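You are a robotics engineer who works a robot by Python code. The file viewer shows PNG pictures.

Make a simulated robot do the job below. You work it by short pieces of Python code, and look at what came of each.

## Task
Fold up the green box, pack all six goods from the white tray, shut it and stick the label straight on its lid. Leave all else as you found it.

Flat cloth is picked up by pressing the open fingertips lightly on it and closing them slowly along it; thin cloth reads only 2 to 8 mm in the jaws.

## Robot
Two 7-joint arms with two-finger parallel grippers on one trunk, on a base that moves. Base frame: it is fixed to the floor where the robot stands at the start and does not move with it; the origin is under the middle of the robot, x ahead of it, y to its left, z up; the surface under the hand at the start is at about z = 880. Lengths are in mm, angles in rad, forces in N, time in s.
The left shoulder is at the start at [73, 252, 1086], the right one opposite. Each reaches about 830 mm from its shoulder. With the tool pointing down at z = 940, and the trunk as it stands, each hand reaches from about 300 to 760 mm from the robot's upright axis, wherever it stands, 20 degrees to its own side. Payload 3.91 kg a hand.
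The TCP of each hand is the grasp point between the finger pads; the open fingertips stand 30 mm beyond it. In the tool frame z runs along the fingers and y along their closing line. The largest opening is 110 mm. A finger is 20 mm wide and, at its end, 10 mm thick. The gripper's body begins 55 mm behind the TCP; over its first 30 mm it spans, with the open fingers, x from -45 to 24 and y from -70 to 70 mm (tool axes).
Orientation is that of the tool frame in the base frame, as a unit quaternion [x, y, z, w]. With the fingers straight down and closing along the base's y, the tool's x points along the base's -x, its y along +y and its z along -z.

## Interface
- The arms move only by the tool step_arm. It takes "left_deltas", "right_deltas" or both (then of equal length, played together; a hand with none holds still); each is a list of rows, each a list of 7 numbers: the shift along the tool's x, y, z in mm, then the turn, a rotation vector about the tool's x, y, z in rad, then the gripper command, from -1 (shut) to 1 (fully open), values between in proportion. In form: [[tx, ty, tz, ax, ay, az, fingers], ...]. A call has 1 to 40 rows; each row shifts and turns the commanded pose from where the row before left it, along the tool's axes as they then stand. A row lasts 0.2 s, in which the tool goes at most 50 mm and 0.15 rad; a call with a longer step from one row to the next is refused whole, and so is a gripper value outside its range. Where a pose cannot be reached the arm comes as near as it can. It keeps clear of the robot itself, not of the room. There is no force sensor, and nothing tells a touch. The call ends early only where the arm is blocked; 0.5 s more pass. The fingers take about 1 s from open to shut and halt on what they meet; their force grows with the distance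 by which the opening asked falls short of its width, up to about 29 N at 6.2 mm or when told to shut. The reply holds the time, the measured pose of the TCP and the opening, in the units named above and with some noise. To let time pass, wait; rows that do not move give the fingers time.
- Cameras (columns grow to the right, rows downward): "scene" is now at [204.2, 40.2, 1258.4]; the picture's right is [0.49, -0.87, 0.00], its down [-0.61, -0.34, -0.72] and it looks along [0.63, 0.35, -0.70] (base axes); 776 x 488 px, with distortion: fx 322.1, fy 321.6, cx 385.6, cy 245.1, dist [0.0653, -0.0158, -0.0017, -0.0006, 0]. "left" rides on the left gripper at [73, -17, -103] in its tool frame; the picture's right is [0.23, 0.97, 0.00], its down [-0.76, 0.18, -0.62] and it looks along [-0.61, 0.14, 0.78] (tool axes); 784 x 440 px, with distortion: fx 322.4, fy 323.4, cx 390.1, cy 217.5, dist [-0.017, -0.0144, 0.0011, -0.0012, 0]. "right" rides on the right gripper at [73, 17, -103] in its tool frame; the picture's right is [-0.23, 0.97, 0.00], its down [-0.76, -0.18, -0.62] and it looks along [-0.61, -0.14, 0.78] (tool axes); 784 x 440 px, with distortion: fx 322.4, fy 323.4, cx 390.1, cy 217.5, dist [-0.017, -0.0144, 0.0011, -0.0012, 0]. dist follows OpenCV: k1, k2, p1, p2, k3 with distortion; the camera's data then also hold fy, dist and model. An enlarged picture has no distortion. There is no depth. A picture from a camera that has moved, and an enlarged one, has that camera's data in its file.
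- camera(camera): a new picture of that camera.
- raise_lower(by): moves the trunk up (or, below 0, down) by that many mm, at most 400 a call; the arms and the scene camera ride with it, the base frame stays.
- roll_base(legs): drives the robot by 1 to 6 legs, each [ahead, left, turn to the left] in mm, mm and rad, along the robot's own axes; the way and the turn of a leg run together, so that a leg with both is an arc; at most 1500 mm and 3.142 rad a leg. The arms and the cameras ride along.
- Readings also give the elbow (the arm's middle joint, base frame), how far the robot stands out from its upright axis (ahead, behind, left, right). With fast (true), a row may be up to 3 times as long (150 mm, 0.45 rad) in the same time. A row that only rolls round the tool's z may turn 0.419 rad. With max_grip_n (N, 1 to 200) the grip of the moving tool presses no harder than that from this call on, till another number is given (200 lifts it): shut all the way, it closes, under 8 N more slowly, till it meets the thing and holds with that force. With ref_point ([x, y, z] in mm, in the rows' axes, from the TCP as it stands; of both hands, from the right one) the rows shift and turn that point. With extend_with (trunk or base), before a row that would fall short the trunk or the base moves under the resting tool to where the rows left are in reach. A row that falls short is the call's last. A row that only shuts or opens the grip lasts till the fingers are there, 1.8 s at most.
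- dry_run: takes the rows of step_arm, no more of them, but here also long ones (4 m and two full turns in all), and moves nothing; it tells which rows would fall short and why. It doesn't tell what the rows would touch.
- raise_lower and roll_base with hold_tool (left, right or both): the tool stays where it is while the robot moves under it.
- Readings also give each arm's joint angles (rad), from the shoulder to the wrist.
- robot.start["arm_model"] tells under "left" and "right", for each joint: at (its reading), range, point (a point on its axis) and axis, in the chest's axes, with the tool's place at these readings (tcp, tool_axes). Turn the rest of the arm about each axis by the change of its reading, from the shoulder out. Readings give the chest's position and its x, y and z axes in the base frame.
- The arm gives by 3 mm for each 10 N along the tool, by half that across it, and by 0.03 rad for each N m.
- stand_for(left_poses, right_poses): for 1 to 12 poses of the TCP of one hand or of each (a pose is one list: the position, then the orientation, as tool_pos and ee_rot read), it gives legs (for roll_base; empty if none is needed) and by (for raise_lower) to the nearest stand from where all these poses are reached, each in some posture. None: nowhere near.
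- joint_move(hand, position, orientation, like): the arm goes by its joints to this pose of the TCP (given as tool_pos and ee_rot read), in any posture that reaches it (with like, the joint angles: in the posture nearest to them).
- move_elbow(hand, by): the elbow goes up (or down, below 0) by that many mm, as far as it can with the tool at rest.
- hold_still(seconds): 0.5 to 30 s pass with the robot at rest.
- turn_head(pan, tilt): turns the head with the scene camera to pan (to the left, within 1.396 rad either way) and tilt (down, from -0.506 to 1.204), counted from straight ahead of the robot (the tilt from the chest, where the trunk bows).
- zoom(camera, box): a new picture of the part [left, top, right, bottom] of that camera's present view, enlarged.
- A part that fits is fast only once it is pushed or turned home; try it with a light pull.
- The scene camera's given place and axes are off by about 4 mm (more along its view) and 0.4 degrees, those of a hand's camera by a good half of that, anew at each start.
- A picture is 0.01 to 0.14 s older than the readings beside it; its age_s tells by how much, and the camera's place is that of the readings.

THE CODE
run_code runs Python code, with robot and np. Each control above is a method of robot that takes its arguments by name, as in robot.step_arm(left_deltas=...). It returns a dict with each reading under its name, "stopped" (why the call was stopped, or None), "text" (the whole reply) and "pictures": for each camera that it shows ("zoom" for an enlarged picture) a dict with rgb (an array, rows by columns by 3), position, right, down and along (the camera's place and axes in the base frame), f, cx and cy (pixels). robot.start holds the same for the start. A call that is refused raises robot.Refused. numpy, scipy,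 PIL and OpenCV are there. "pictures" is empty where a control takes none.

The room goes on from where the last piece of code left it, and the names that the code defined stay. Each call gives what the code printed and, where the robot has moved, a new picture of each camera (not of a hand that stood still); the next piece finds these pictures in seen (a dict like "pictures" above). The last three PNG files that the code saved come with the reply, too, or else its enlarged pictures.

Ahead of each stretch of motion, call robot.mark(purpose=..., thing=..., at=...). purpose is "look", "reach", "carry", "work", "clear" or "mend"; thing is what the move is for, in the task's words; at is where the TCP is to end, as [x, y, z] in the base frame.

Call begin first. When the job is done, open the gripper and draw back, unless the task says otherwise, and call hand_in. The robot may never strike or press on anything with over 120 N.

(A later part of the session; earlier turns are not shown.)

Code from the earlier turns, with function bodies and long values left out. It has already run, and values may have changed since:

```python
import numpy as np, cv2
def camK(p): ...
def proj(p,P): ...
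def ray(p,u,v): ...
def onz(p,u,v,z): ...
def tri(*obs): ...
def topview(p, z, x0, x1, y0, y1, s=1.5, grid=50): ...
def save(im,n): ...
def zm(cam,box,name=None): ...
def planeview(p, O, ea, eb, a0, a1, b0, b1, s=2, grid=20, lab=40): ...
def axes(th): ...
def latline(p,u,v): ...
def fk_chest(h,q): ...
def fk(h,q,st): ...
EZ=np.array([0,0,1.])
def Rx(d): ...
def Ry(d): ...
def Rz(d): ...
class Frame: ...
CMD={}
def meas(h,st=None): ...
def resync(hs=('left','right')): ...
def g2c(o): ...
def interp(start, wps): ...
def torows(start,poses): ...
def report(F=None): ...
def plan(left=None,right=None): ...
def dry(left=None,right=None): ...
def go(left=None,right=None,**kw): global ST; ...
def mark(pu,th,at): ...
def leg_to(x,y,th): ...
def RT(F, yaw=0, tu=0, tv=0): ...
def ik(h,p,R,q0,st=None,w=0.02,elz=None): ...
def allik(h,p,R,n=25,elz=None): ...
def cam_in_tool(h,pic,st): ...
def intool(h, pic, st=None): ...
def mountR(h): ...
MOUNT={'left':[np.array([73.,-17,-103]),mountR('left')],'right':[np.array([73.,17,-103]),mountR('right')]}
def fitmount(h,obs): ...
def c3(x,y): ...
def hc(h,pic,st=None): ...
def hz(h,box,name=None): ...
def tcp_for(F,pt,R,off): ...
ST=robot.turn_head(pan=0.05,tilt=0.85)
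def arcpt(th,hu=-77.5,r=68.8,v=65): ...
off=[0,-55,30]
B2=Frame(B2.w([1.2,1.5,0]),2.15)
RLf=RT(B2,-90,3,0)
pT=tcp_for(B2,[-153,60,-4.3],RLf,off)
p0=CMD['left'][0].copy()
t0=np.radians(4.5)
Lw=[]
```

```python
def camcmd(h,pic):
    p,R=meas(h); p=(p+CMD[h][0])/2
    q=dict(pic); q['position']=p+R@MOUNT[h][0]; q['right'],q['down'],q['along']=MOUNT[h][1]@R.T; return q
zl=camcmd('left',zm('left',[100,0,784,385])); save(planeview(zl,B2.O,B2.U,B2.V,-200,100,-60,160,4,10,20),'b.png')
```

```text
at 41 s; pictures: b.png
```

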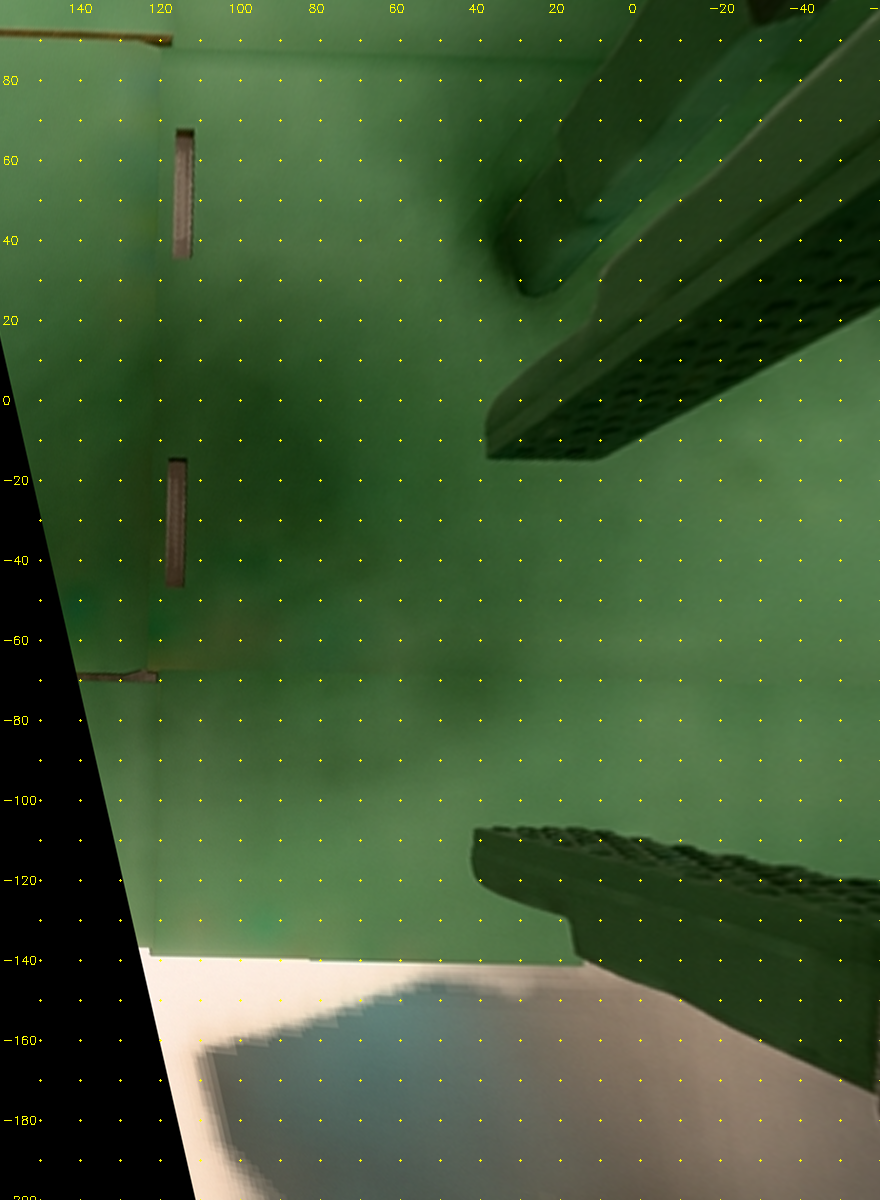

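```python
B2=Frame(B2.w([7.4,-0.5,0]),0.7)
RLf=RT(B2,-90,2.5,0)
pT=tcp_for(B2,[-152.5,52,-4.8],RLf,off)
pr_,Rr_,_=CMD['right']
mark('mend','green box front wall',pT)
go([(pT+[0,0,25],RLf,110,4),(pT+[0,0,7],RLf,110,1),(pT,RLf,110,2)],[(pr_-EZ*5,Rr_,110,3)],max_grip_n=200)
report(B2)
z_=hz('left',[190,60,390,260],'a.png')
```

```text
left box [-100.5   51.5   29. ] err [-1.7 -0.5  1.4] rot [ 0.1 -0.   0.3] open 110.2 q [2.11, 0.393, -1.517, 1.679, 1.538, -1.606, -0.504] elb [279.9, 516.6, 1083.1]
right box [ 47.  -31.3  28.3] err [ 2.6 -1.8 10.8] rot [ 0.2 -0.6 -0.1] open 109.7 q [2.152, 0.094, -1.593, 0.916, -1.532, 1.574, -2.391] elb [435.0, -65.7, 1094.6]
at 42 s; pictures: scene, left, a.png
```

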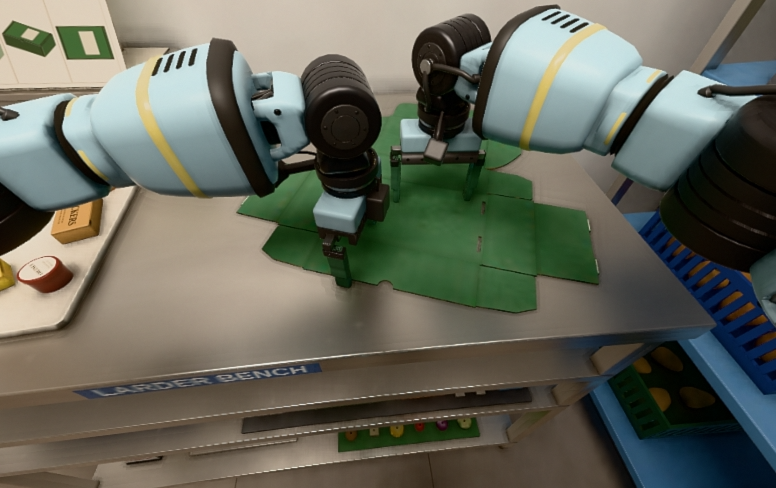

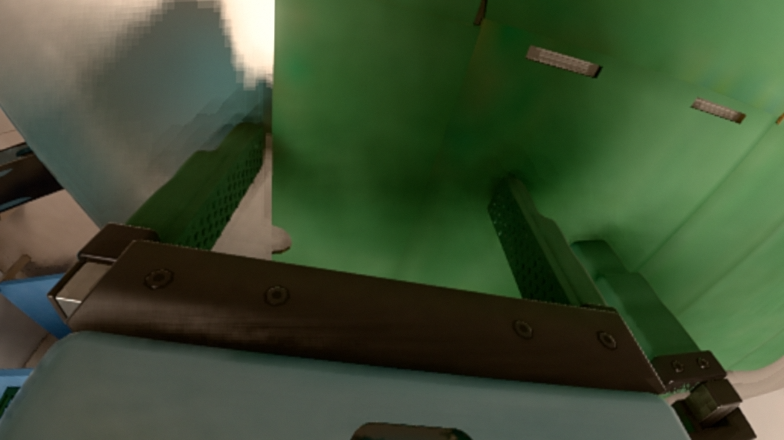

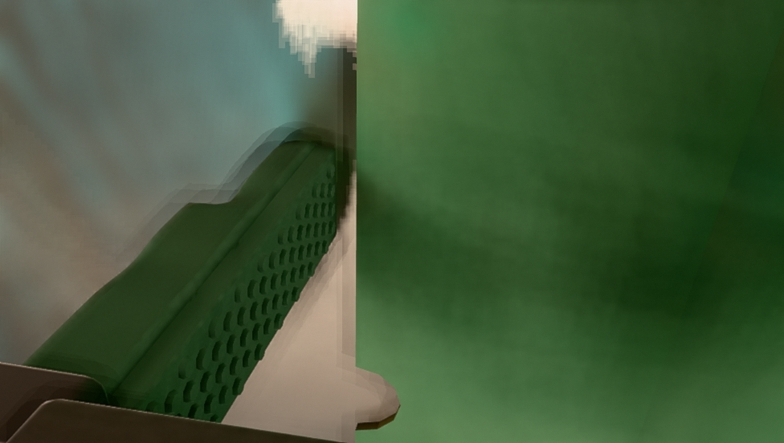

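```python
p0=pT+B2.U*2
def arcd(th,L=71.8): t=np.radians(th); return B2.U*L*(1-np.cos(t))+EZ*(L*np.sin(t)+1.0)
CMD['left'][2]=0.
Lw=[(p0,RLf,0,1),(p0,RLf,0,1)]+[(p0+arcd(th),RLf,0,1) for th in(1,3,6,10,14,17)]
mark('work','green box front wall',Lw[-1][0])
go(Lw,max_grip_n=5); report(B2)
z_=hz('left',[190,60,390,260],'a.png')
zs=zm('scene',[280,220,420,310],'b.png')
```

```text
left box [-94.4  52.9  51. ] err [-0.7  0.9  1.4] rot [-0.  -0.1  0.1] open 88.5 q [2.136, 0.38, -1.491, 1.649, 1.564, -1.641, -0.522] elb [281.2, 514.2, 1099.5]
right box [ 47.1 -31.2  28.3] err [ 2.7 -1.7 10.8] rot [ 0.2 -0.7 -0.1] open 109.7 q [2.152, 0.094, -1.593, 0.916, -1.532, 1.574, -2.389] elb [435.0, -65.7, 1094.6]
at 45 s; pictures: scene, left, a.png, b.png
```

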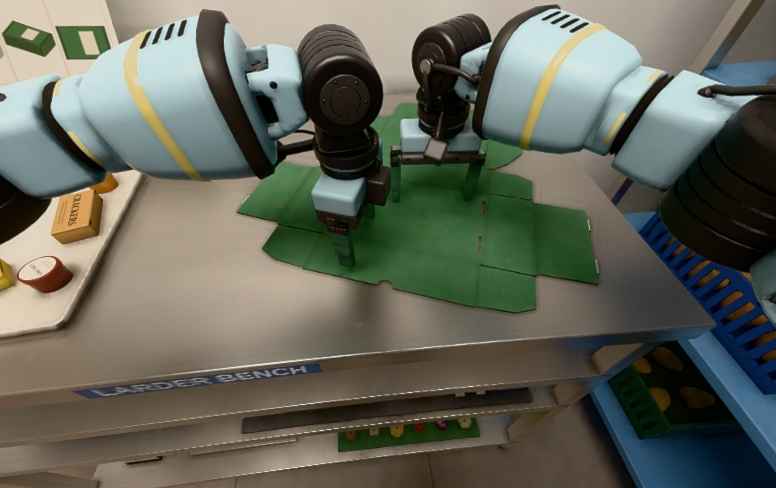

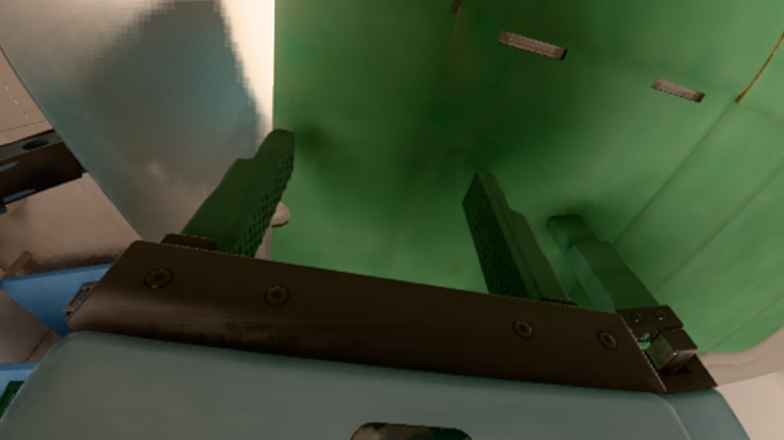

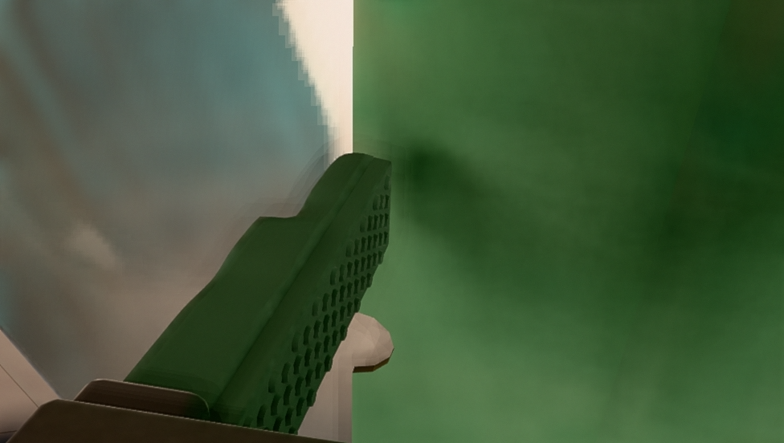

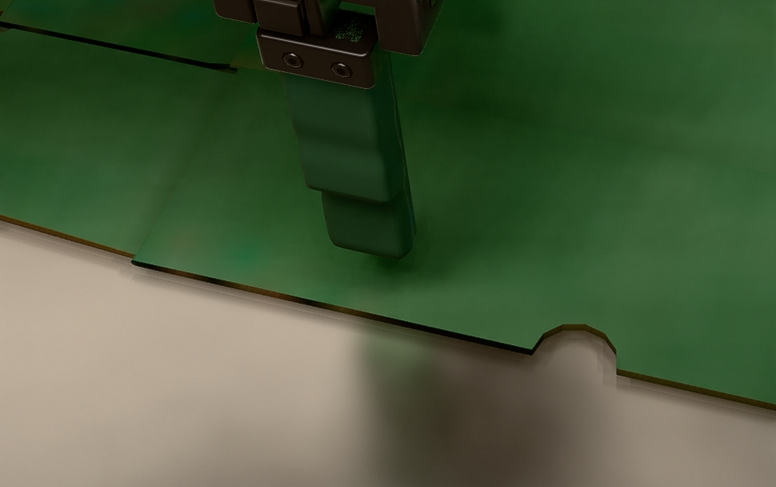

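```python
pT=tcp_for(B2,[-151.3,52,-4.8],RLf,off)
mark('mend','green box front wall',pT)
CMD['left'][2]=110.
go([(pT+[0,0,14],RLf,110,2),(pT+[0,0,6],RLf,110,1),(pT,RLf,110,2)],max_grip_n=200); report(B2)
mark('work','green box front wall',pT+arcd(17))
go([(pT,RLf,0,1)],max_grip_n=5); print(ST['clock']); report(B2)
z_=hz('left',[190,60,390,260],'a.png')
o1=ST['left_opening']
if 92<o1<104:
    go([(pT+arcd(th),RLf,0,1) for th in(1,3,6,9,12,15,17)]); print(ST['clock']); report(B2)
    z_=hz('left',[190,60,390,260],'b.png')
    zs=zm('scene',[280,220,420,310],'c.png')
```

```text
left box [-98.9  51.7  28.8] err [-1.3 -0.3  1.2] rot [0.1 0.3 0.1] open 109.7 q [2.1, 0.389, -1.504, 1.669, 1.534, -1.616, -0.513] elb [282.5, 516.6, 1080.7]
right box [ 47.1 -31.3  28.3] err [ 2.7 -1.8 10.8] rot [ 0.2 -0.7 -0.1] open 109.7 q [2.152, 0.094, -1.593, 0.916, -1.532, 1.574, -2.389] elb [435.0, -65.7, 1094.6]
51.8
left box [-100.2   51.5   27.4] err [-2.6 -0.5 -0.2] rot [-0.   0.9 -0.2] open 98.2 q [2.096, 0.387, -1.503, 1.669, 1.541, -1.621, -0.517] elb [282.5, 516.6, 1080.7]
right box [ 47.1 -31.3  28.4] err [ 2.7 -1.8 10.9] rot [ 0.2 -0.7 -0.1] open 109.7 q [2.152, 0.094, -1.593, 0.916, -1.534, 1.573, -2.391] elb [435.0, -65.7, 1094.6]
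54.6
left box [-95.3  51.8  50.3] err [-0.8 -0.2  0.7] rot [-0.1 -0.2 -0.1] open 82.0 q [2.121, 0.386, -1.487, 1.658, 1.553, -1.634, -0.522] elb [283.2, 516.1, 1096.2]
right box [ 47.1 -31.   28.8] err [ 2.7 -1.5 11.3] rot [ 0.3 -0.5 -0.4] open 109.6 q [2.142, 0.093, -1.597, 0.911, -1.534, 1.567, -2.391] elb [436.2, -68.7, 1100.6]
at 55 s; pictures: scene, left, a.png, b.png, c.png
```

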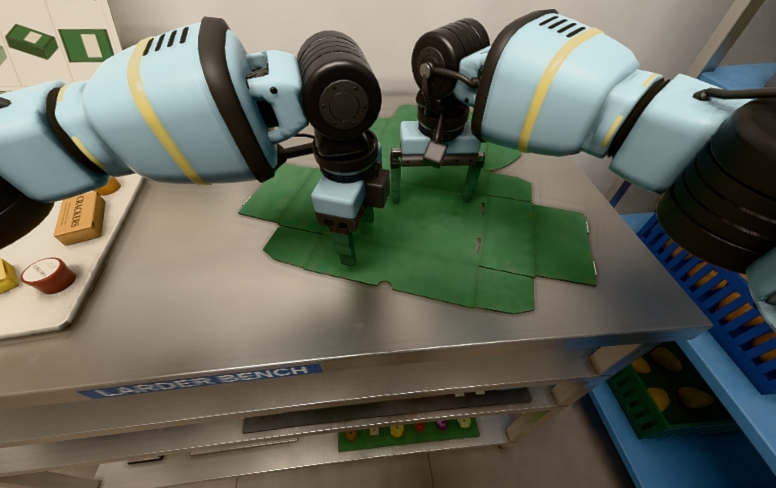

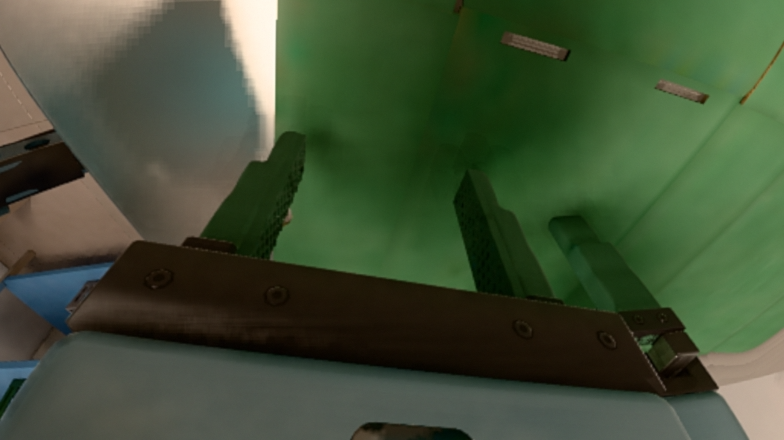

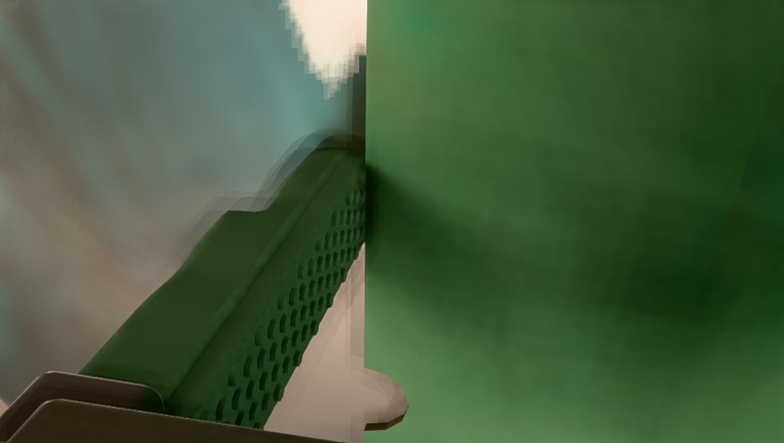

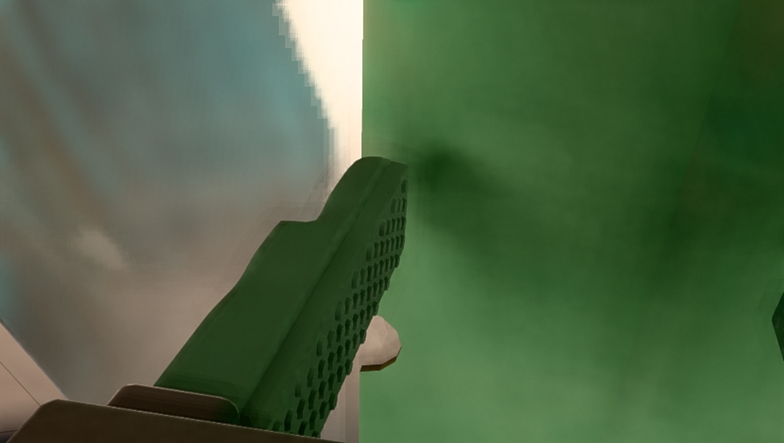

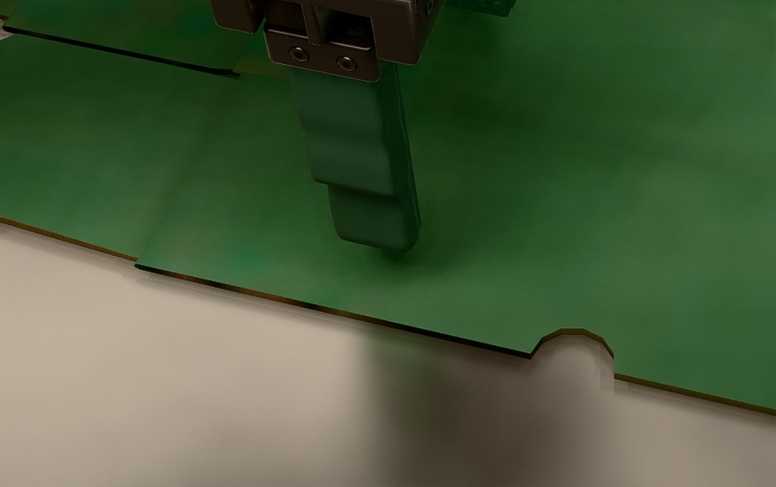

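```python
pl,Rl,_=CMD['left']; pr_,Rr_,_=CMD['right']
pre=hc('right',robot.camera(camera='right')['pictures']['right'])
pr1=pr_+EZ*4-B2.U*30
mark('carry','green box',pr1)
CMD['left'][2]=110.
go([(pl+B2.V*40+EZ*15,Rl,110,5)],[(pr_+EZ*4,Rr_,110,1),(pr1,Rz(3)@Rr_,110,4)],max_grip_n=200); report(B2)
post=robot.camera(camera='right')['pictures']['right']
save(np.vstack([pre['rgb'][60:300],post['rgb'][60:300]]),'a.png')
```

```text
left box [-94.7  92.2  66.8] err [-0.2  0.2  2.2] rot [-0.3 -0.2 -0.2] open 109.6 q [2.133, 0.476, -1.457, 1.674, 1.571, -1.663, -0.597] elb [265.4, 543.1, 1100.8]
right box [ 16.5 -30.9  29. ] err [ 2.1 -1.4  7.5] rot [ 0.3 -0.5 -0.3] open 109.7 q [2.145, 0.159, -1.593, 1.11, -1.534, 1.567, -2.311] elb [440.3, -85.3, 1102.0]
at 59 s; pictures: scene, right, left, a.png
```

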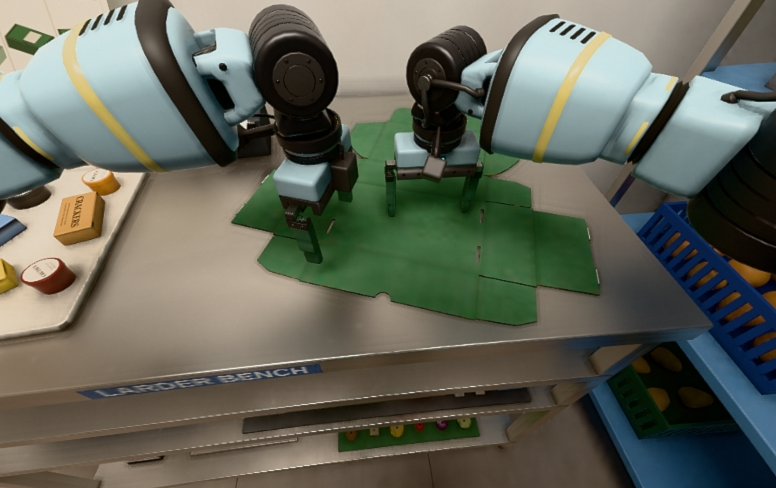

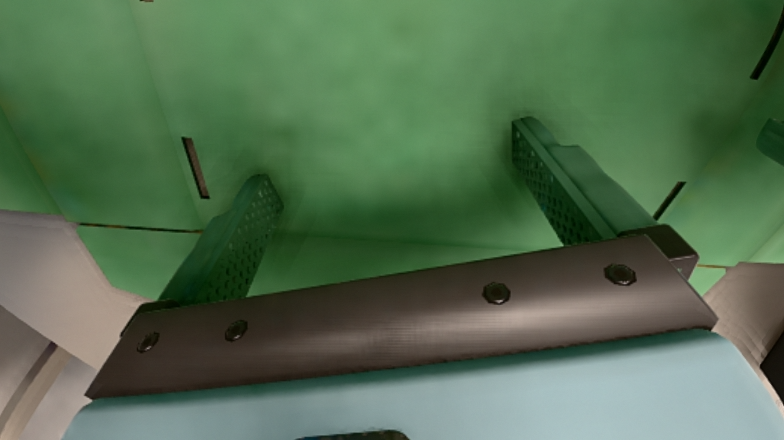

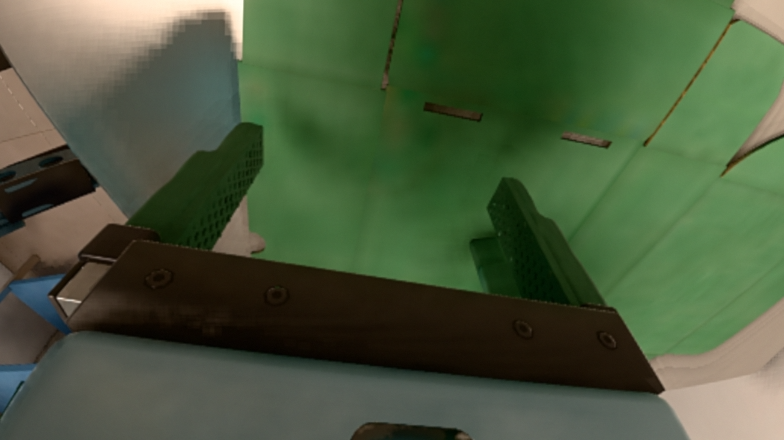

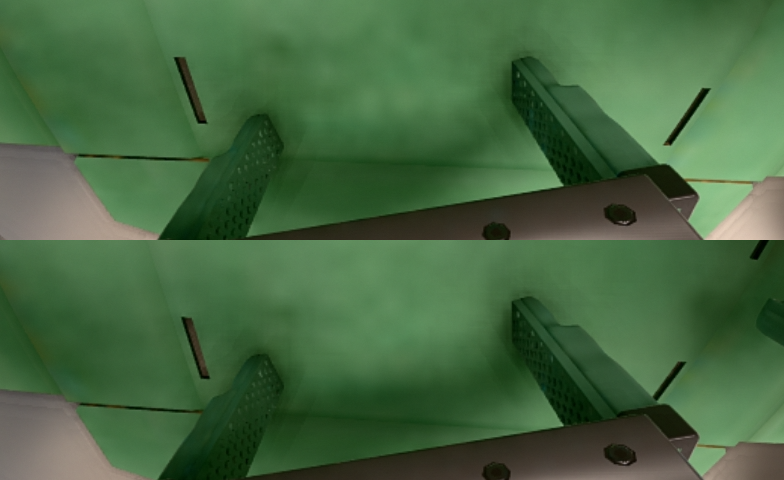

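```python
S7=dict(seen)
zl=camcmd('left',zm('left',[200,0,784,330])); save(planeview(zl,B2.O,B2.U,B2.V,-200,160,-20,200,3,10,20),'a.png')
RB=Frame([-18.5,86.5,882.5],13.4)
save(planeview(S7['scene'],RB.O-EZ*2.5,RB.U,RB.V,300,900,-480,520,1.2,50,50),'b.png')
save(planeview(hc('right',S7['right']),B2.O,B2.U,B2.V,-80,140,-300,160,2.5,10,20),'c.png')
```

```text
at 59 s; pictures: a.png, b.png, c.png
```

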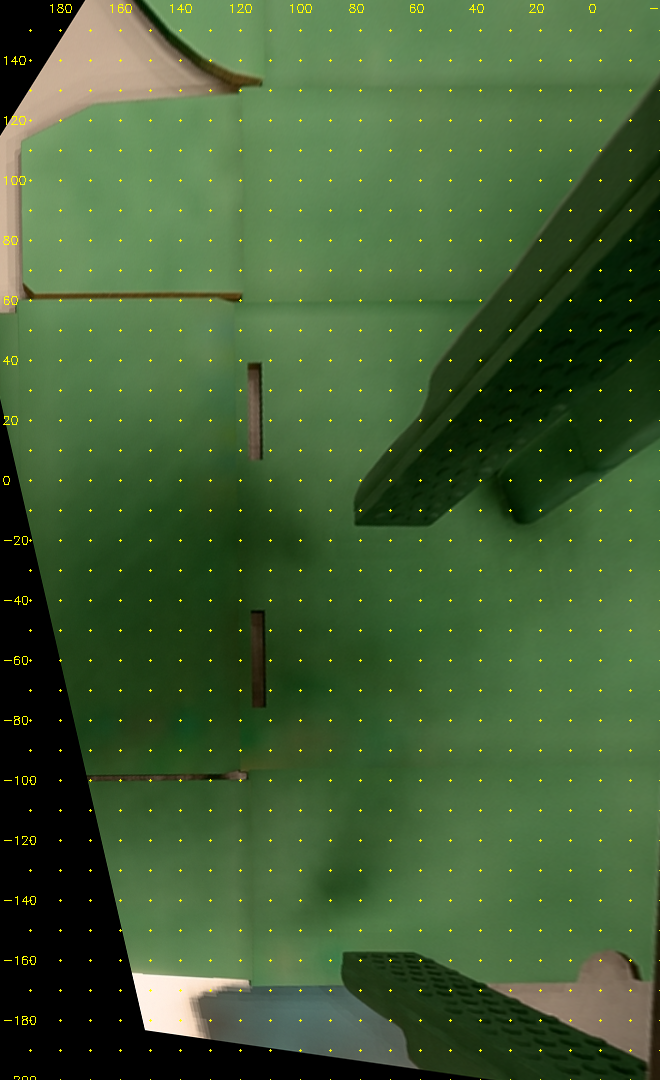

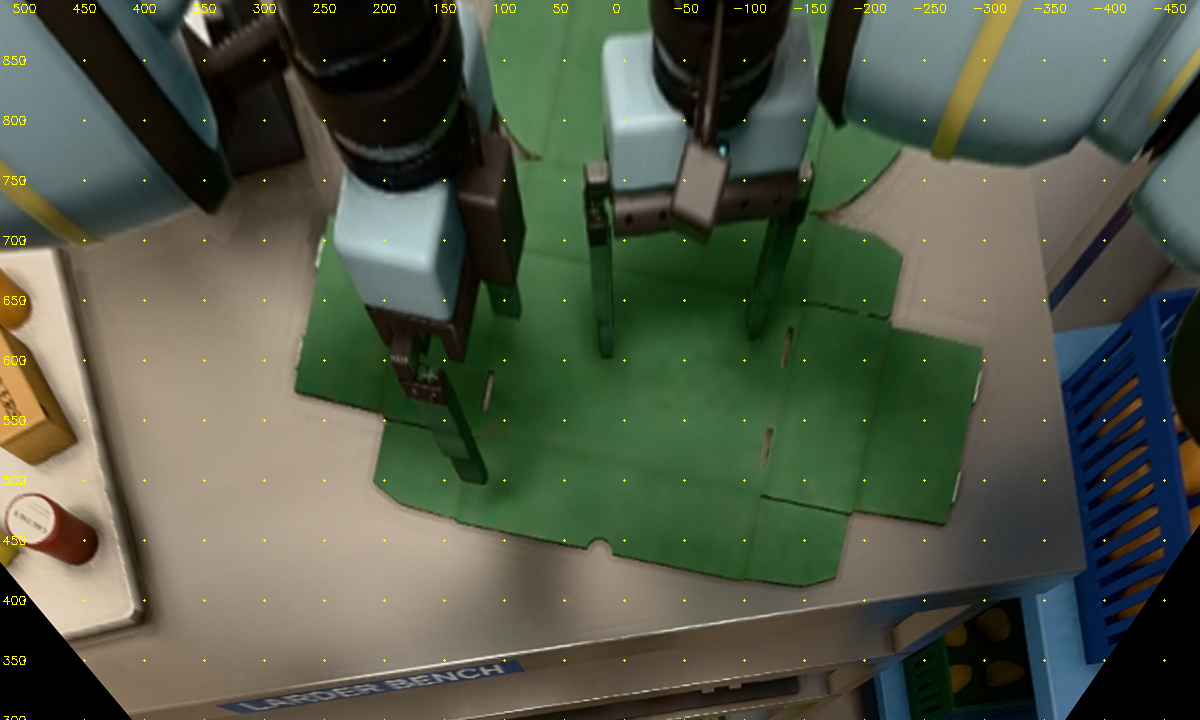

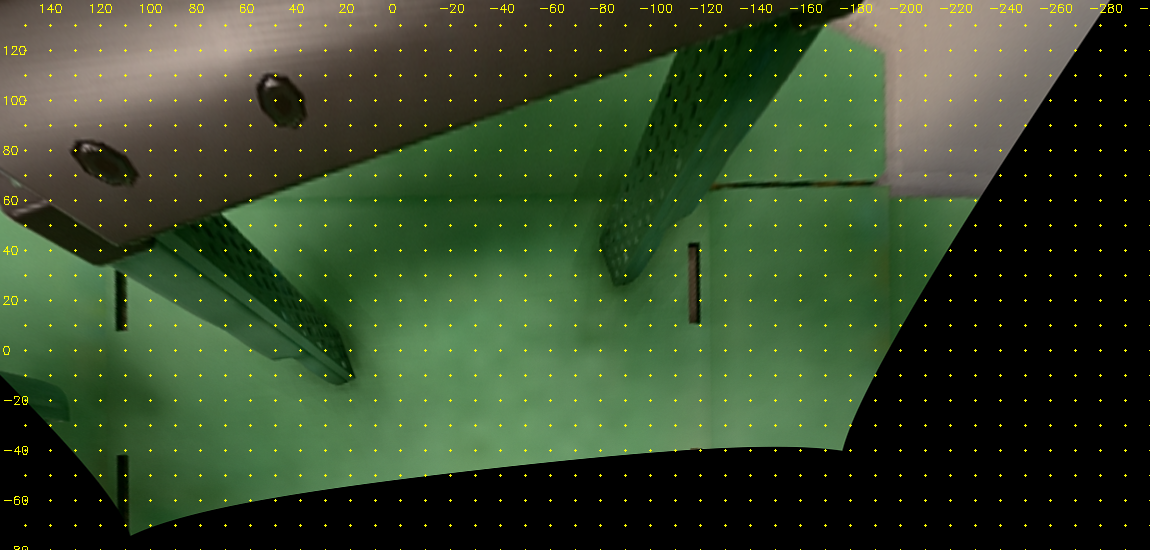

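```python
o=B2.w([-17,-1.5,0]); o[2]=882.5
B3=Frame(o,1.4); print(RB.l(B3.O))
B4=Frame(RB.w([500,-12,0]),13.4)
offF=[0,55,30]
def hook(F,u,v,z): R=RT(F,-90,-3,0); return tcp_for(F,[u,v,z],R,offF),R
pr_,Rr_,_=CMD['right']
Lw=[(*hook(B3,82,235,22),110,12),(*hook(B3,80,235,5),110,2),(*hook(B3,79,235,-3.3),110,2)]
Rw=[(pr_+EZ*25-B3.V*5,Rr_,110,2),(*hook(B3,84,-235,20),110,11),(*hook(B3,80,-235,5),110,1),(*hook(B3,79,-235,-3.3),110,2)]
def mixF(A,Bb,f): return Frame(A.O+(Bb.O-A.O)*f,A.deg+(Bb.deg-A.deg)*f)
Lp=[(*hook(B3,73,235,-3.0),110,1)]+[(*hook(mixF(B3,B4,f),73,235,-3.0),110,1) for f in(.06,.18,.34,.5,.66,.82,.94,1)]
Rp=[(*hook(B3,73,-235,-3.0),110,1)]+[(*hook(mixF(B3,B4,f),73,-235,-3.0),110,1) for f in(.06,.18,.34,.5,.66,.82,.94,1)]
dry(Lw+Lp,Rw+Rp)
Rs=RT(B4,-90,30,0)
ps=tcp_for(B4,[-143,-95,-18],Rs,[0,-20,30])
dry(None,Rw+Rp+[(ps+EZ*40,Rs,40,5),(ps,Rs,40,2)])
```

```text
[582.64303312  -6.45512007   0.        ]
rows 28 | every row is in reach
rows 35 | right hand would fall short: row 33, 35 (row 33: joint 4 at its end (1 is at the shoulder); short by 22.0 mm and 0.052 rad; the last pose is in reach with the trunk moved by 50.0 mm; with extend_with the robot looks for a place from which the rows are in reach)
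at 59 s; pictures: scene
```

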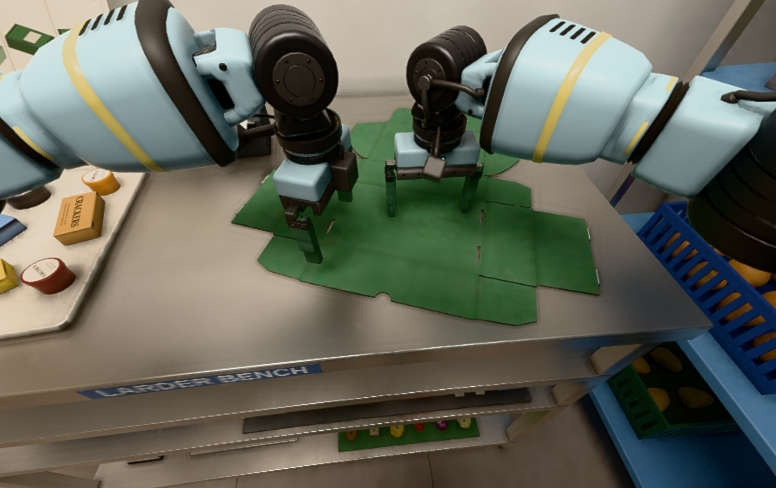

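```python
B4=Frame(RB.w([500,-6,0]),13.4)
Lp=[(*hook(B3,73,235,-3.0),110,1)]+[(*hook(mixF(B3,B4,f),73,235,-3.0),110,1) for f in(.06,.18,.34,.5,.66,.82,.94,1)]
Rp=[(*hook(B3,73,-235,-3.0),110,1)]+[(*hook(mixF(B3,B4,f),73,-235,-3.0),110,1) for f in(.06,.18,.34,.5,.66,.82,.94,1)]
for tilt,op,v in((25,110,-65),(30,110,-65),(25,70,-65)):
    Rs=RT(B4,-90,tilt,0); ps=tcp_for(B4,[-144,v,-18],Rs,[0,-op/2,30])
    dry(None,Rw+Rp+[(ps+EZ*40-B4.U*15,Rs,op,5),(ps-B4.U*15,Rs,op,2),(ps,Rs,op,1)])
mark('reach','green box side flaps',Lw[-1][0])
go(Lw,Rw); report(B3)
```

```text
rows 36 | every row is in reach
rows 36 | every row is in reach
rows 36 | every row is in reach
left box [ 26.1 234.7  30.5] err [ 0.4 -0.3  1. ] rot [-0.1 -0.2 -0.2] open 109.6 q [2.105, 0.4, -1.51, 0.962, 1.555, -1.665, -1.218] elb [280.5, 520.7, 1090.6]
right box [  26.1 -237.3   31.6] err [ 0.5 -2.3  2.1] rot [ 0.1 -0.2  0.3] open 109.7 q [2.189, 0.731, -1.646, 1.564, -1.464, 1.574, -0.541] elb [415.0, -273.6, 1106.0]
at 63 s; pictures: scene, right, left
```

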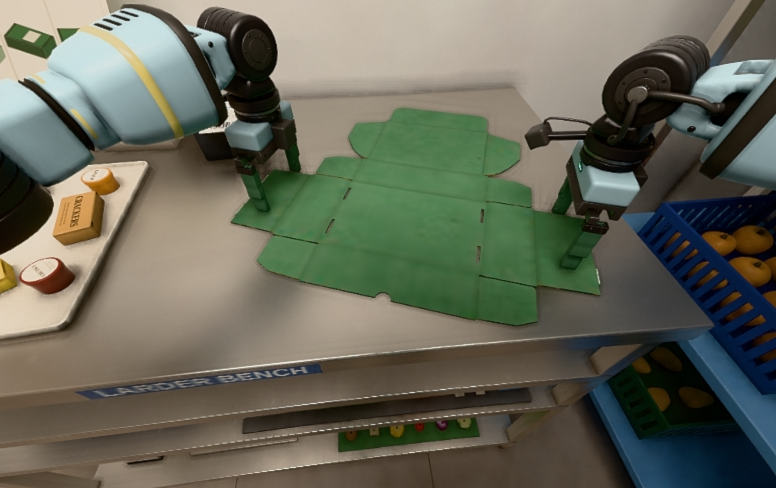

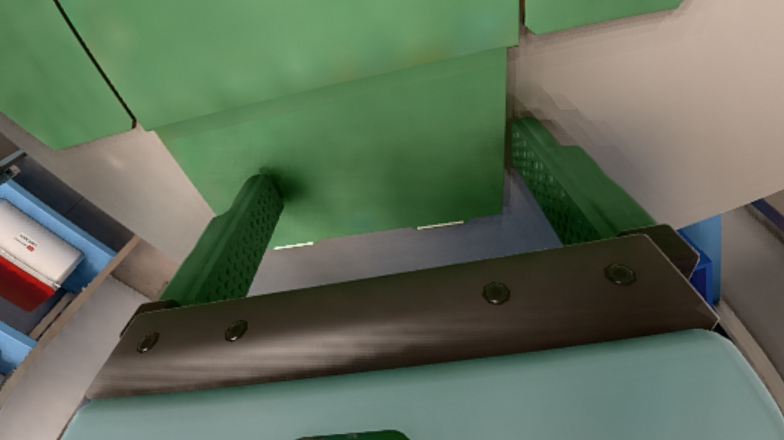

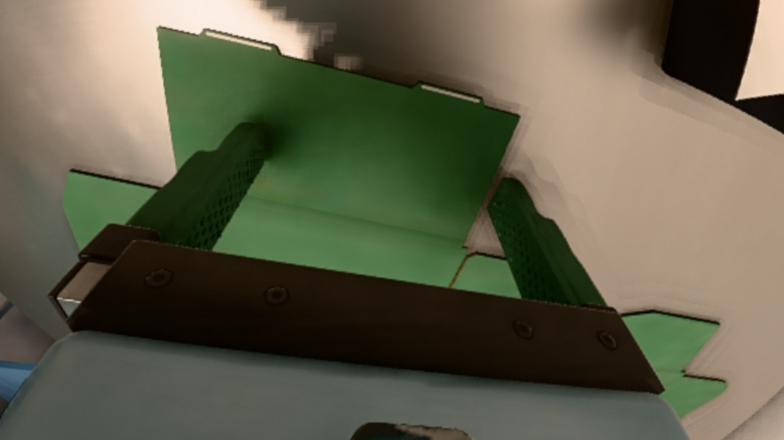

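```python
S8=dict(seen)
mark('carry','green box',Lp[-1][0])
go(Lp,Rp); report(B4)
zs=zm('scene',[150,110,650,420])
save(planeview(zs,B4.O,B4.U,B4.V,-200,400,-300,300,1.5),'a.png')
```

```text
left box [ 18.7 234.6  30. ] err [-0.9 -0.4  0.2] rot [ 0.1 -0.5  0.1] open 109.9 q [2.073, 0.782, -1.485, 1.752, 1.599, -1.662, -0.595] elb [193.4, 615.8, 1084.8]
right box [  19.9 -235.5   30.8] err [ 0.3 -0.5  1. ] rot [-0.1 -0.1  0.2] open 109.7 q [2.199, 0.805, -1.656, 1.745, -1.47, 1.574, -0.639] elb [405.0, -298.0, 1110.2]
at 65 s; pictures: scene, right, left, a.png
```

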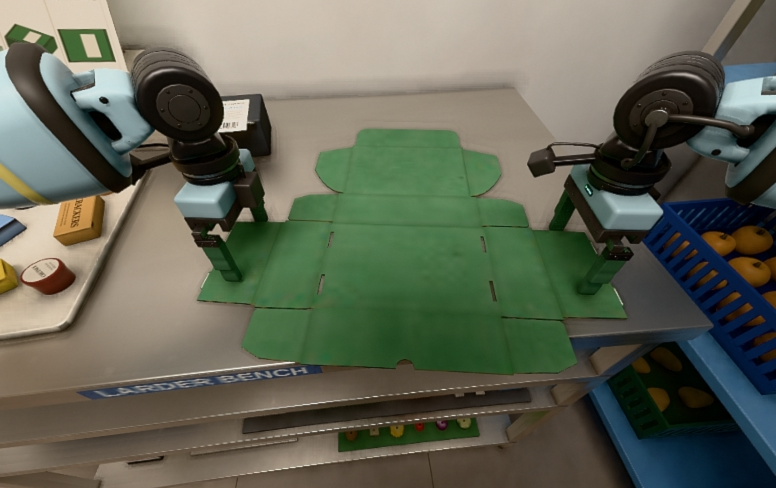

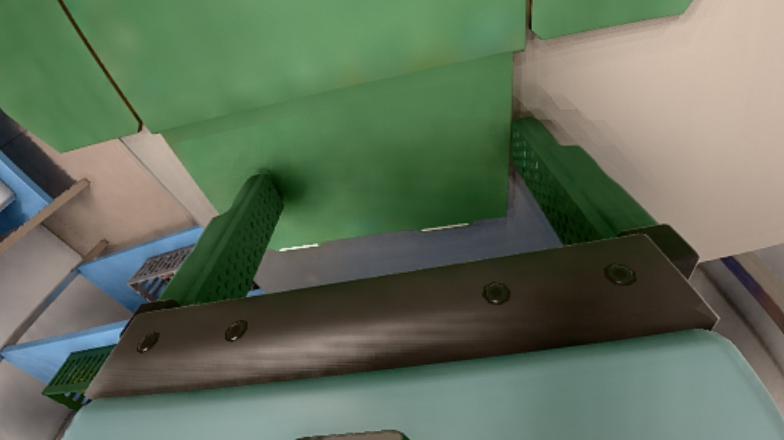

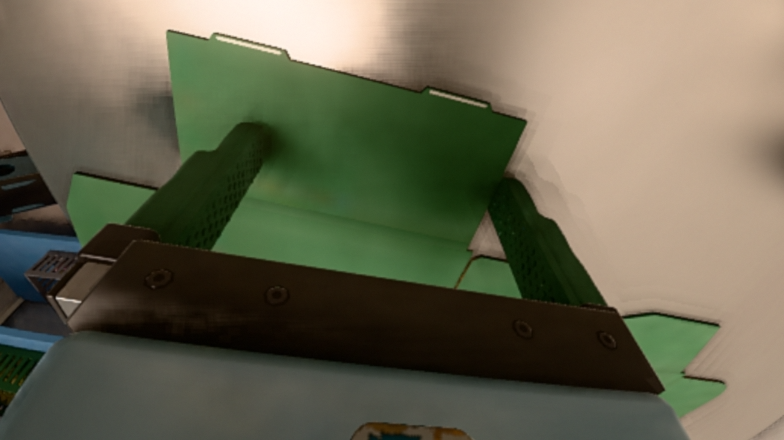

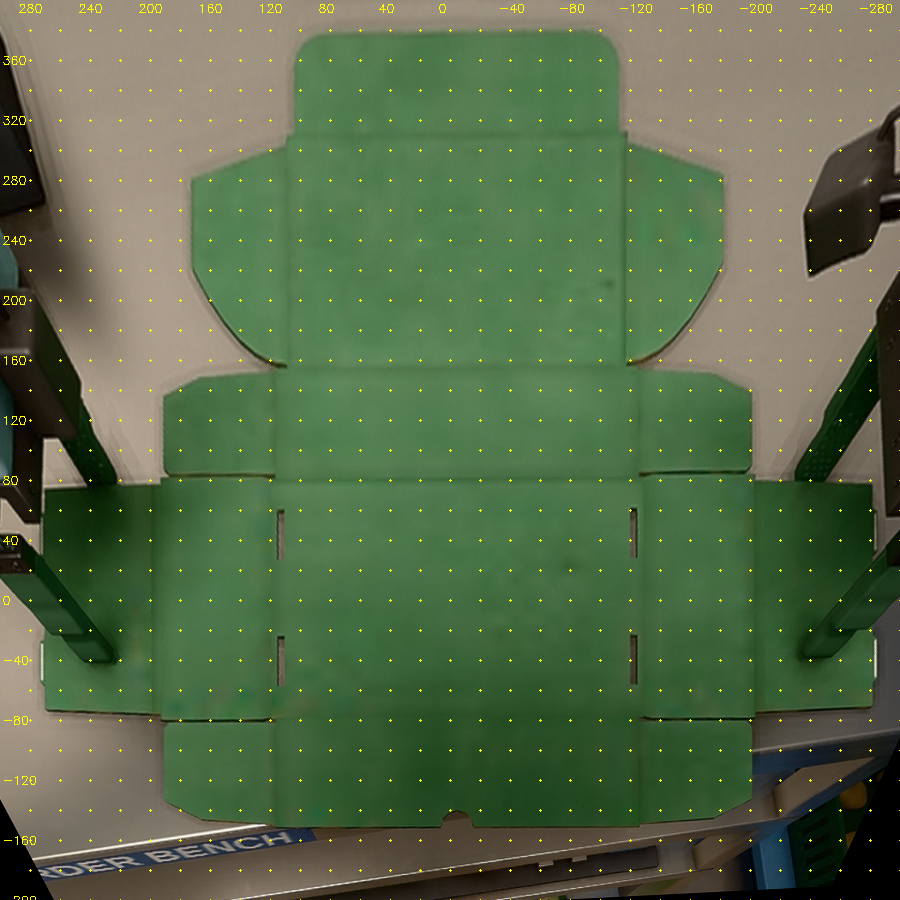

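```python
S9=dict(seen)
B4=Frame(B4.w([-1,-3,0]),13.4)
Rs=RT(B4,-90,30,0); RLh=RT(B4,-90); v=-68
def lowtip(u,z,R,op,v=v,F=None): return tcp_for(F or B4,[u,v,z],R,[0,-op/2,30])
pl,Rl,_=CMD['left']; pr_,Rr_,_=CMD['right']
Lw=[(pl+EZ*16+B4.U*3,Rl,110,1),(B4.w([28,85,45]),RLh,70,5),(B4.w([28,70,32]),RLh,70,2),(B4.w([28,70,26]),RLh,70,2)]
Rw=[(pr_+EZ*20+B4.U*3,Rr_,110,1),(lowtip(-165,18,Rs,76),Rs,76,7),(lowtip(-158,0,Rs,76),Rs,76,1),(lowtip(-144,-22,Rs,76),Rs,76,2)]
def corner(th,L=72,d=2.0): t=np.radians(th); return -77.5-L*np.cos(t)-d*np.sin(t), L*np.sin(t)-d*np.cos(t)
Rl_=[]
for th in(0,8,18,29,40,50,58):
    cu,cz=corner(th); Rl_.append((lowtip(cu+9,cz-15.6,Rs,76),Rs,76,1))
dry(Lw,Rw+Rl_)
mark('reach','green box front wall',Rw[-1][0])
go(Lw,Rw); report(B4)
```

```text
rows 18 | every row is in reach
left box [29.2 69.4 33. ] err [ 1.2 -0.6  7. ] rot [-0.1 -0.1  0.1] open 70.4 q [2.11, 0.354, -1.511, 1.578, 1.571, -1.628, -0.344] elb [288.0, 510.2, 1085.8]
right box [-143.1  -73.6   65.8] err [-17.   -5.6  42.8] rot [-0.3  0.9 -0.1] open 75.7 q [2.346, 0.433, -1.641, 2.508, -1.862, 1.663, 0.497] elb [434.8, -181.7, 1154.3]
at 68 s; pictures: scene, right, left
```

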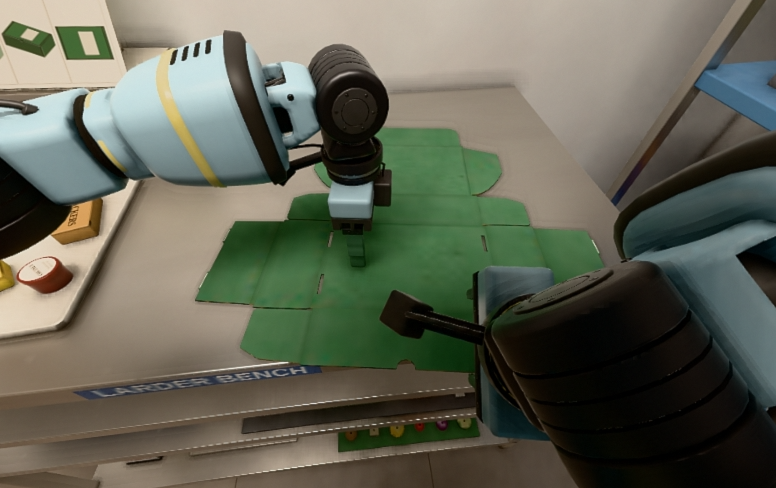

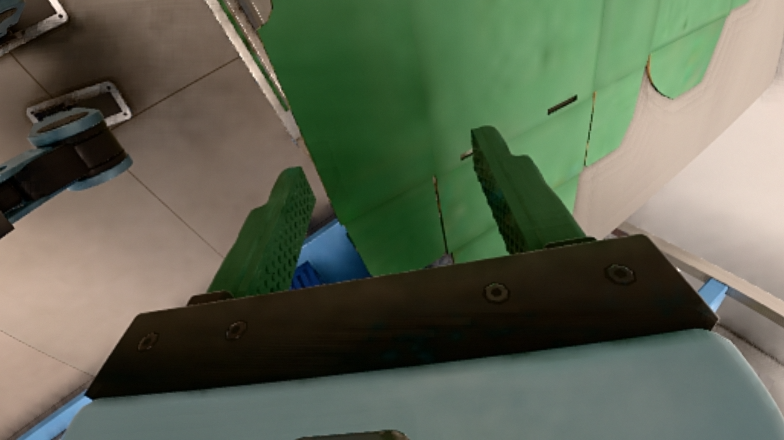

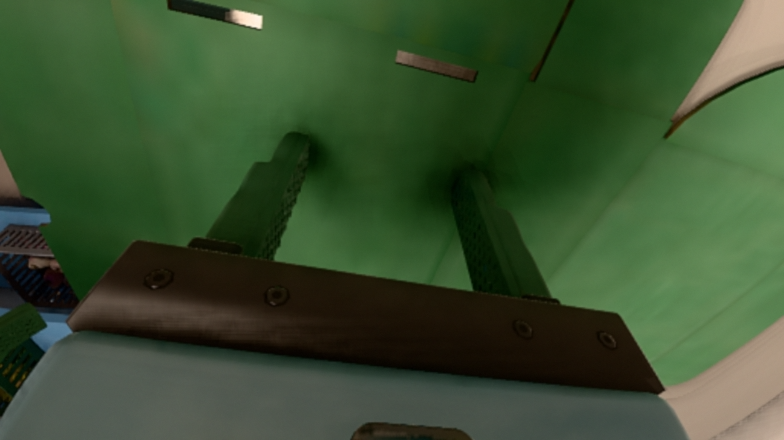

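```python
print(ST['text']); print([k for k in ST.keys()])
```

```text
clock: 67.6
left_tool_pos: [481.3, 267.7, 915.5]
left_ee_rot: [0.619, 0.785, 0.0, 0.001]
left_opening: 70.4
left_joint angles: [2.11, 0.354, -1.511, 1.578, 1.571, -1.628, -0.344]
left_elbow: [288.0, 510.2, 1085.8]
right_tool_pos: [346.9, 88.6, 948.3]
right_ee_rot: [0.6, 0.759, 0.195, 0.158]
right_opening: 75.7
right_joint angles: [2.346, 0.433, -1.641, 2.508, -1.862, 1.663, 0.497]
right_elbow: [434.8, -181.7, 1154.3]
right hand out of reach, approached as far as the arm can: row 8 (row 8: joint 4 at its end (1 is at the shoulder); short by 6.0 mm and 0.017 rad)
left joints allow a turn about the tool's z of: [2.618, -3.316]
right joints allow a turn about the tool's z of: [2.618, -3.665]
trunk travel left (down, up): [-350.0, 164.0]
robot x, y, heading: [-18.5, 86.5, 0.233]
stands out: [585.0, 307.0, 404.0, 432.0]
chest position: [35.8, 99.5, 1095.2]
chest axes: [[0.8356, 0.1979, -0.5125], [-0.2306, 0.973, -0.0003], [0.4986, 0.1185, 0.8587]]
head pan, tilt: [0.051, 0.852]
['stopped', 'text', 'clock', 'left_tool_pos', 'left_ee_rot', 'left_opening', 'left_joint angles', 'left_elbow', 'right_tool_pos', 'right_ee_rot', 'right_opening', 'right_joint angles', 'right_elbow', 'right hand out of reach, approached as far as the arm can', "left joints allow a turn about the tool's z of", "right joints allow a turn about the tool's z of", 'trunk travel left (down, up)', 'robot x, y, heading', 'stands out', 'chest position', 'chest axes', 'head pan, tilt', 'pictures']
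at 68 s; pictures: none, as the robot has not moved
```

```python
import re
def go(left=None,right=None,**kw):
    global ST
    P,n=plan(left,right)
    for i in range(0,n,40):
        r=robot.step_arm(**{h+'_deltas':torows(CMD[h],v[i:i+40]) for h,v in P.items()},**kw)
        ST=r
        short=[k for k in r if 'out of reach' in k or 'approached' in k]
        if r['stopped'] or short:
            print('STOPPED',r['stopped'],[(k,r[k]) for k in short])
            m=re.search(r'row (\d+)',str([r[k] for k in short]))
            for h,v in P.items():
                if m and not any(k.startswith(h) for k in short): CMD[h]=list(v[i+int(m.group(1))-1])
                else:
                    p,R=meas(h); CMD[h]=[p,R,v[min(i+int(m.group(1))-1,n-1)][2] if m else r[h+'_opening']]
            return False
        for h,v in P.items(): CMD[h]=list(v[i:i+40][-1])
    return True
CMD['left']=[B4.w([28,70,32]),RLh,70.]
p,R=meas('right'); CMD['right']=[p,R,76.]
Rs=RT(B4,-90,24,0); v=-60
Rw=[(lowtip(-158,2,Rs,84,v),Rs,84,2),(lowtip(-146,-22,Rs,84,v),Rs,84,2)]
Lw=[(B4.w([28,70,25.5]),RLh,70,2)]
dry(Lw,Rw)
go(Lw,Rw); report(B4)
```

```text
rows 4 | every row is in reach
left box [29.2 68.9 31. ] err [ 1.2 -1.1  5.5] rot [0.  0.  0.1] open 70.5 q [2.105, 0.353, -1.513, 1.574, 1.567, -1.628, -0.346] elb [287.4, 509.2, 1085.4]
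right box [-118.2  -59.6   21.7] err [ 1.6  0.4 -0.8] rot [ 0.3 -0.   0.1] open 83.4 q [2.238, 0.431, -1.714, 2.381, -1.944, 1.58, 0.393] elb [442.2, -178.3, 1119.9]
at 69 s; pictures: scene, right
```

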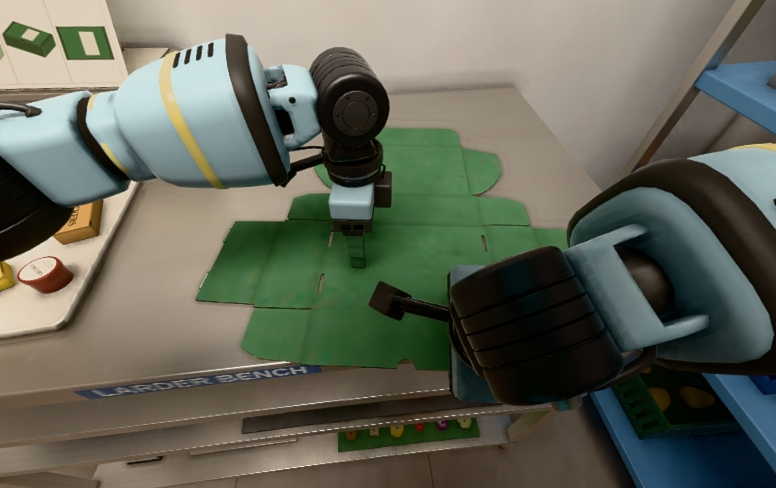

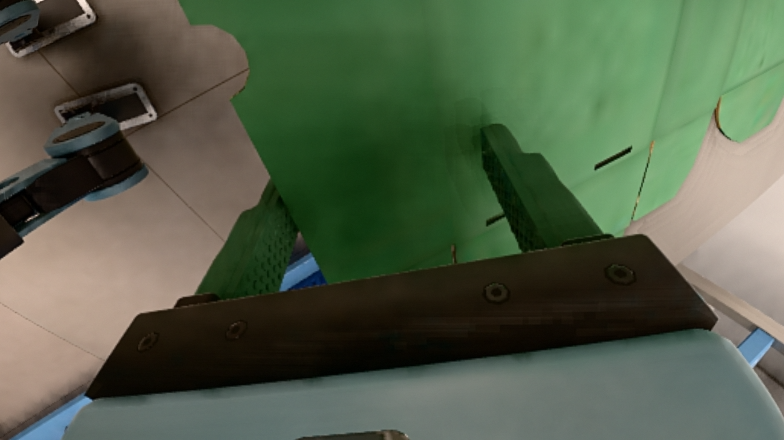

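```python
Rl_=[]
for th in(0,8,18,29,41,53,63):
    cu,cz=corner(th); Rl_.append((lowtip(cu+9.5-1.2*th/60,cz-18.3,Rs,84,v),Rs,84,1))
mark('work','green box front wall',Rl_[-1][0])
go(None,Rl_); report(B4)
```

```text
left box [30.4 69.4 30. ] err [ 2.4 -0.6  4.5] rot [-0.2  0.1  0.2] open 69.3 q [2.098, 0.353, -1.515, 1.567, 1.564, -1.62, -0.349] elb [284.9, 507.7, 1085.6]
right box [-77.1 -59.9  87. ] err [ 0.5  0.1 -2.4] rot [0.1 0.2 0.2] open 84.0 q [2.344, 0.471, -1.607, 2.243, -1.77, 1.574, 0.199] elb [432.7, -193.9, 1160.1]
at 71 s; pictures: scene, right
```

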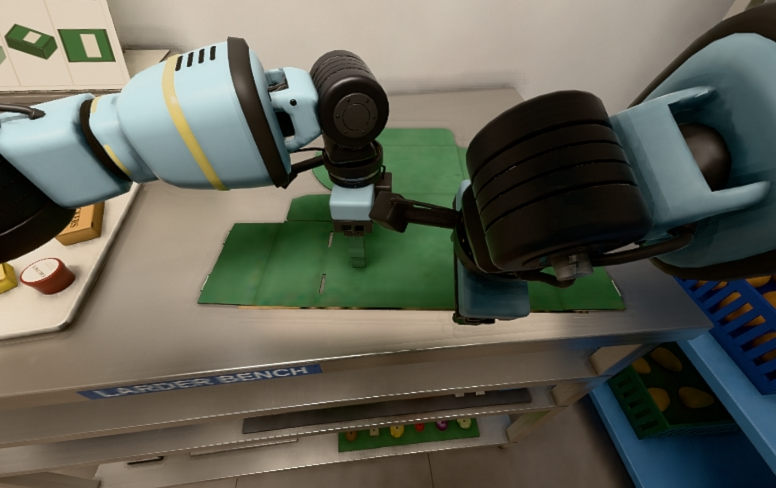

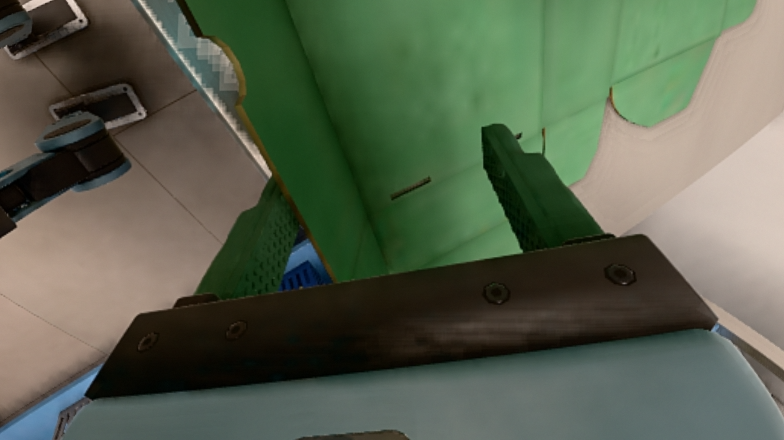

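```python
def face(th,r,hu=-76.0,d=2.2): t=np.radians(th); return hu-r*np.cos(t)-d*np.sin(t), r*np.sin(t)-d*np.cos(t)
Rw=[]
for th,vv,ti in((72,-66,21),(86,-75,18),(100,-83,15),(113,-88,13),(122,-88,12),(122,-88,12)):
    R=RT(B4,-90,ti,0); Rw.append((lowtip(*face(th,51),R,84,vv),R,84,1))
R=RT(B4,-90,12,0)
Rb=[(lowtip(-68,50,R,84,-88),R,84,1),(lowtip(-88,51,R,84,-88),R,84,1),(lowtip(-102,50,R,84,-88),R,84,1)]
dry(None,Rw+Rb)
mark('work','green box front wall',Rb[-1][0])
go(None,Rw+Rb); report(B4)
```

```text
rows 9 | every row is in reach
left box [29.6 69.2 30.7] err [ 1.6 -0.8  5.2] rot [-0.2  0.   0.2] open 70.0 q [2.093, 0.351, -1.518, 1.569, 1.562, -1.616, -0.349] elb [285.9, 505.5, 1087.9]
right box [-65.7 -86.3  86.5] err [ 1.5  1.7 -1.6] rot [ 0.1 -0.   0.2] open 83.4 q [2.302, 0.56, -1.573, 2.129, -1.583, 1.566, -0.007] elb [427.2, -220.9, 1147.8]
at 73 s; pictures: scene, right
```

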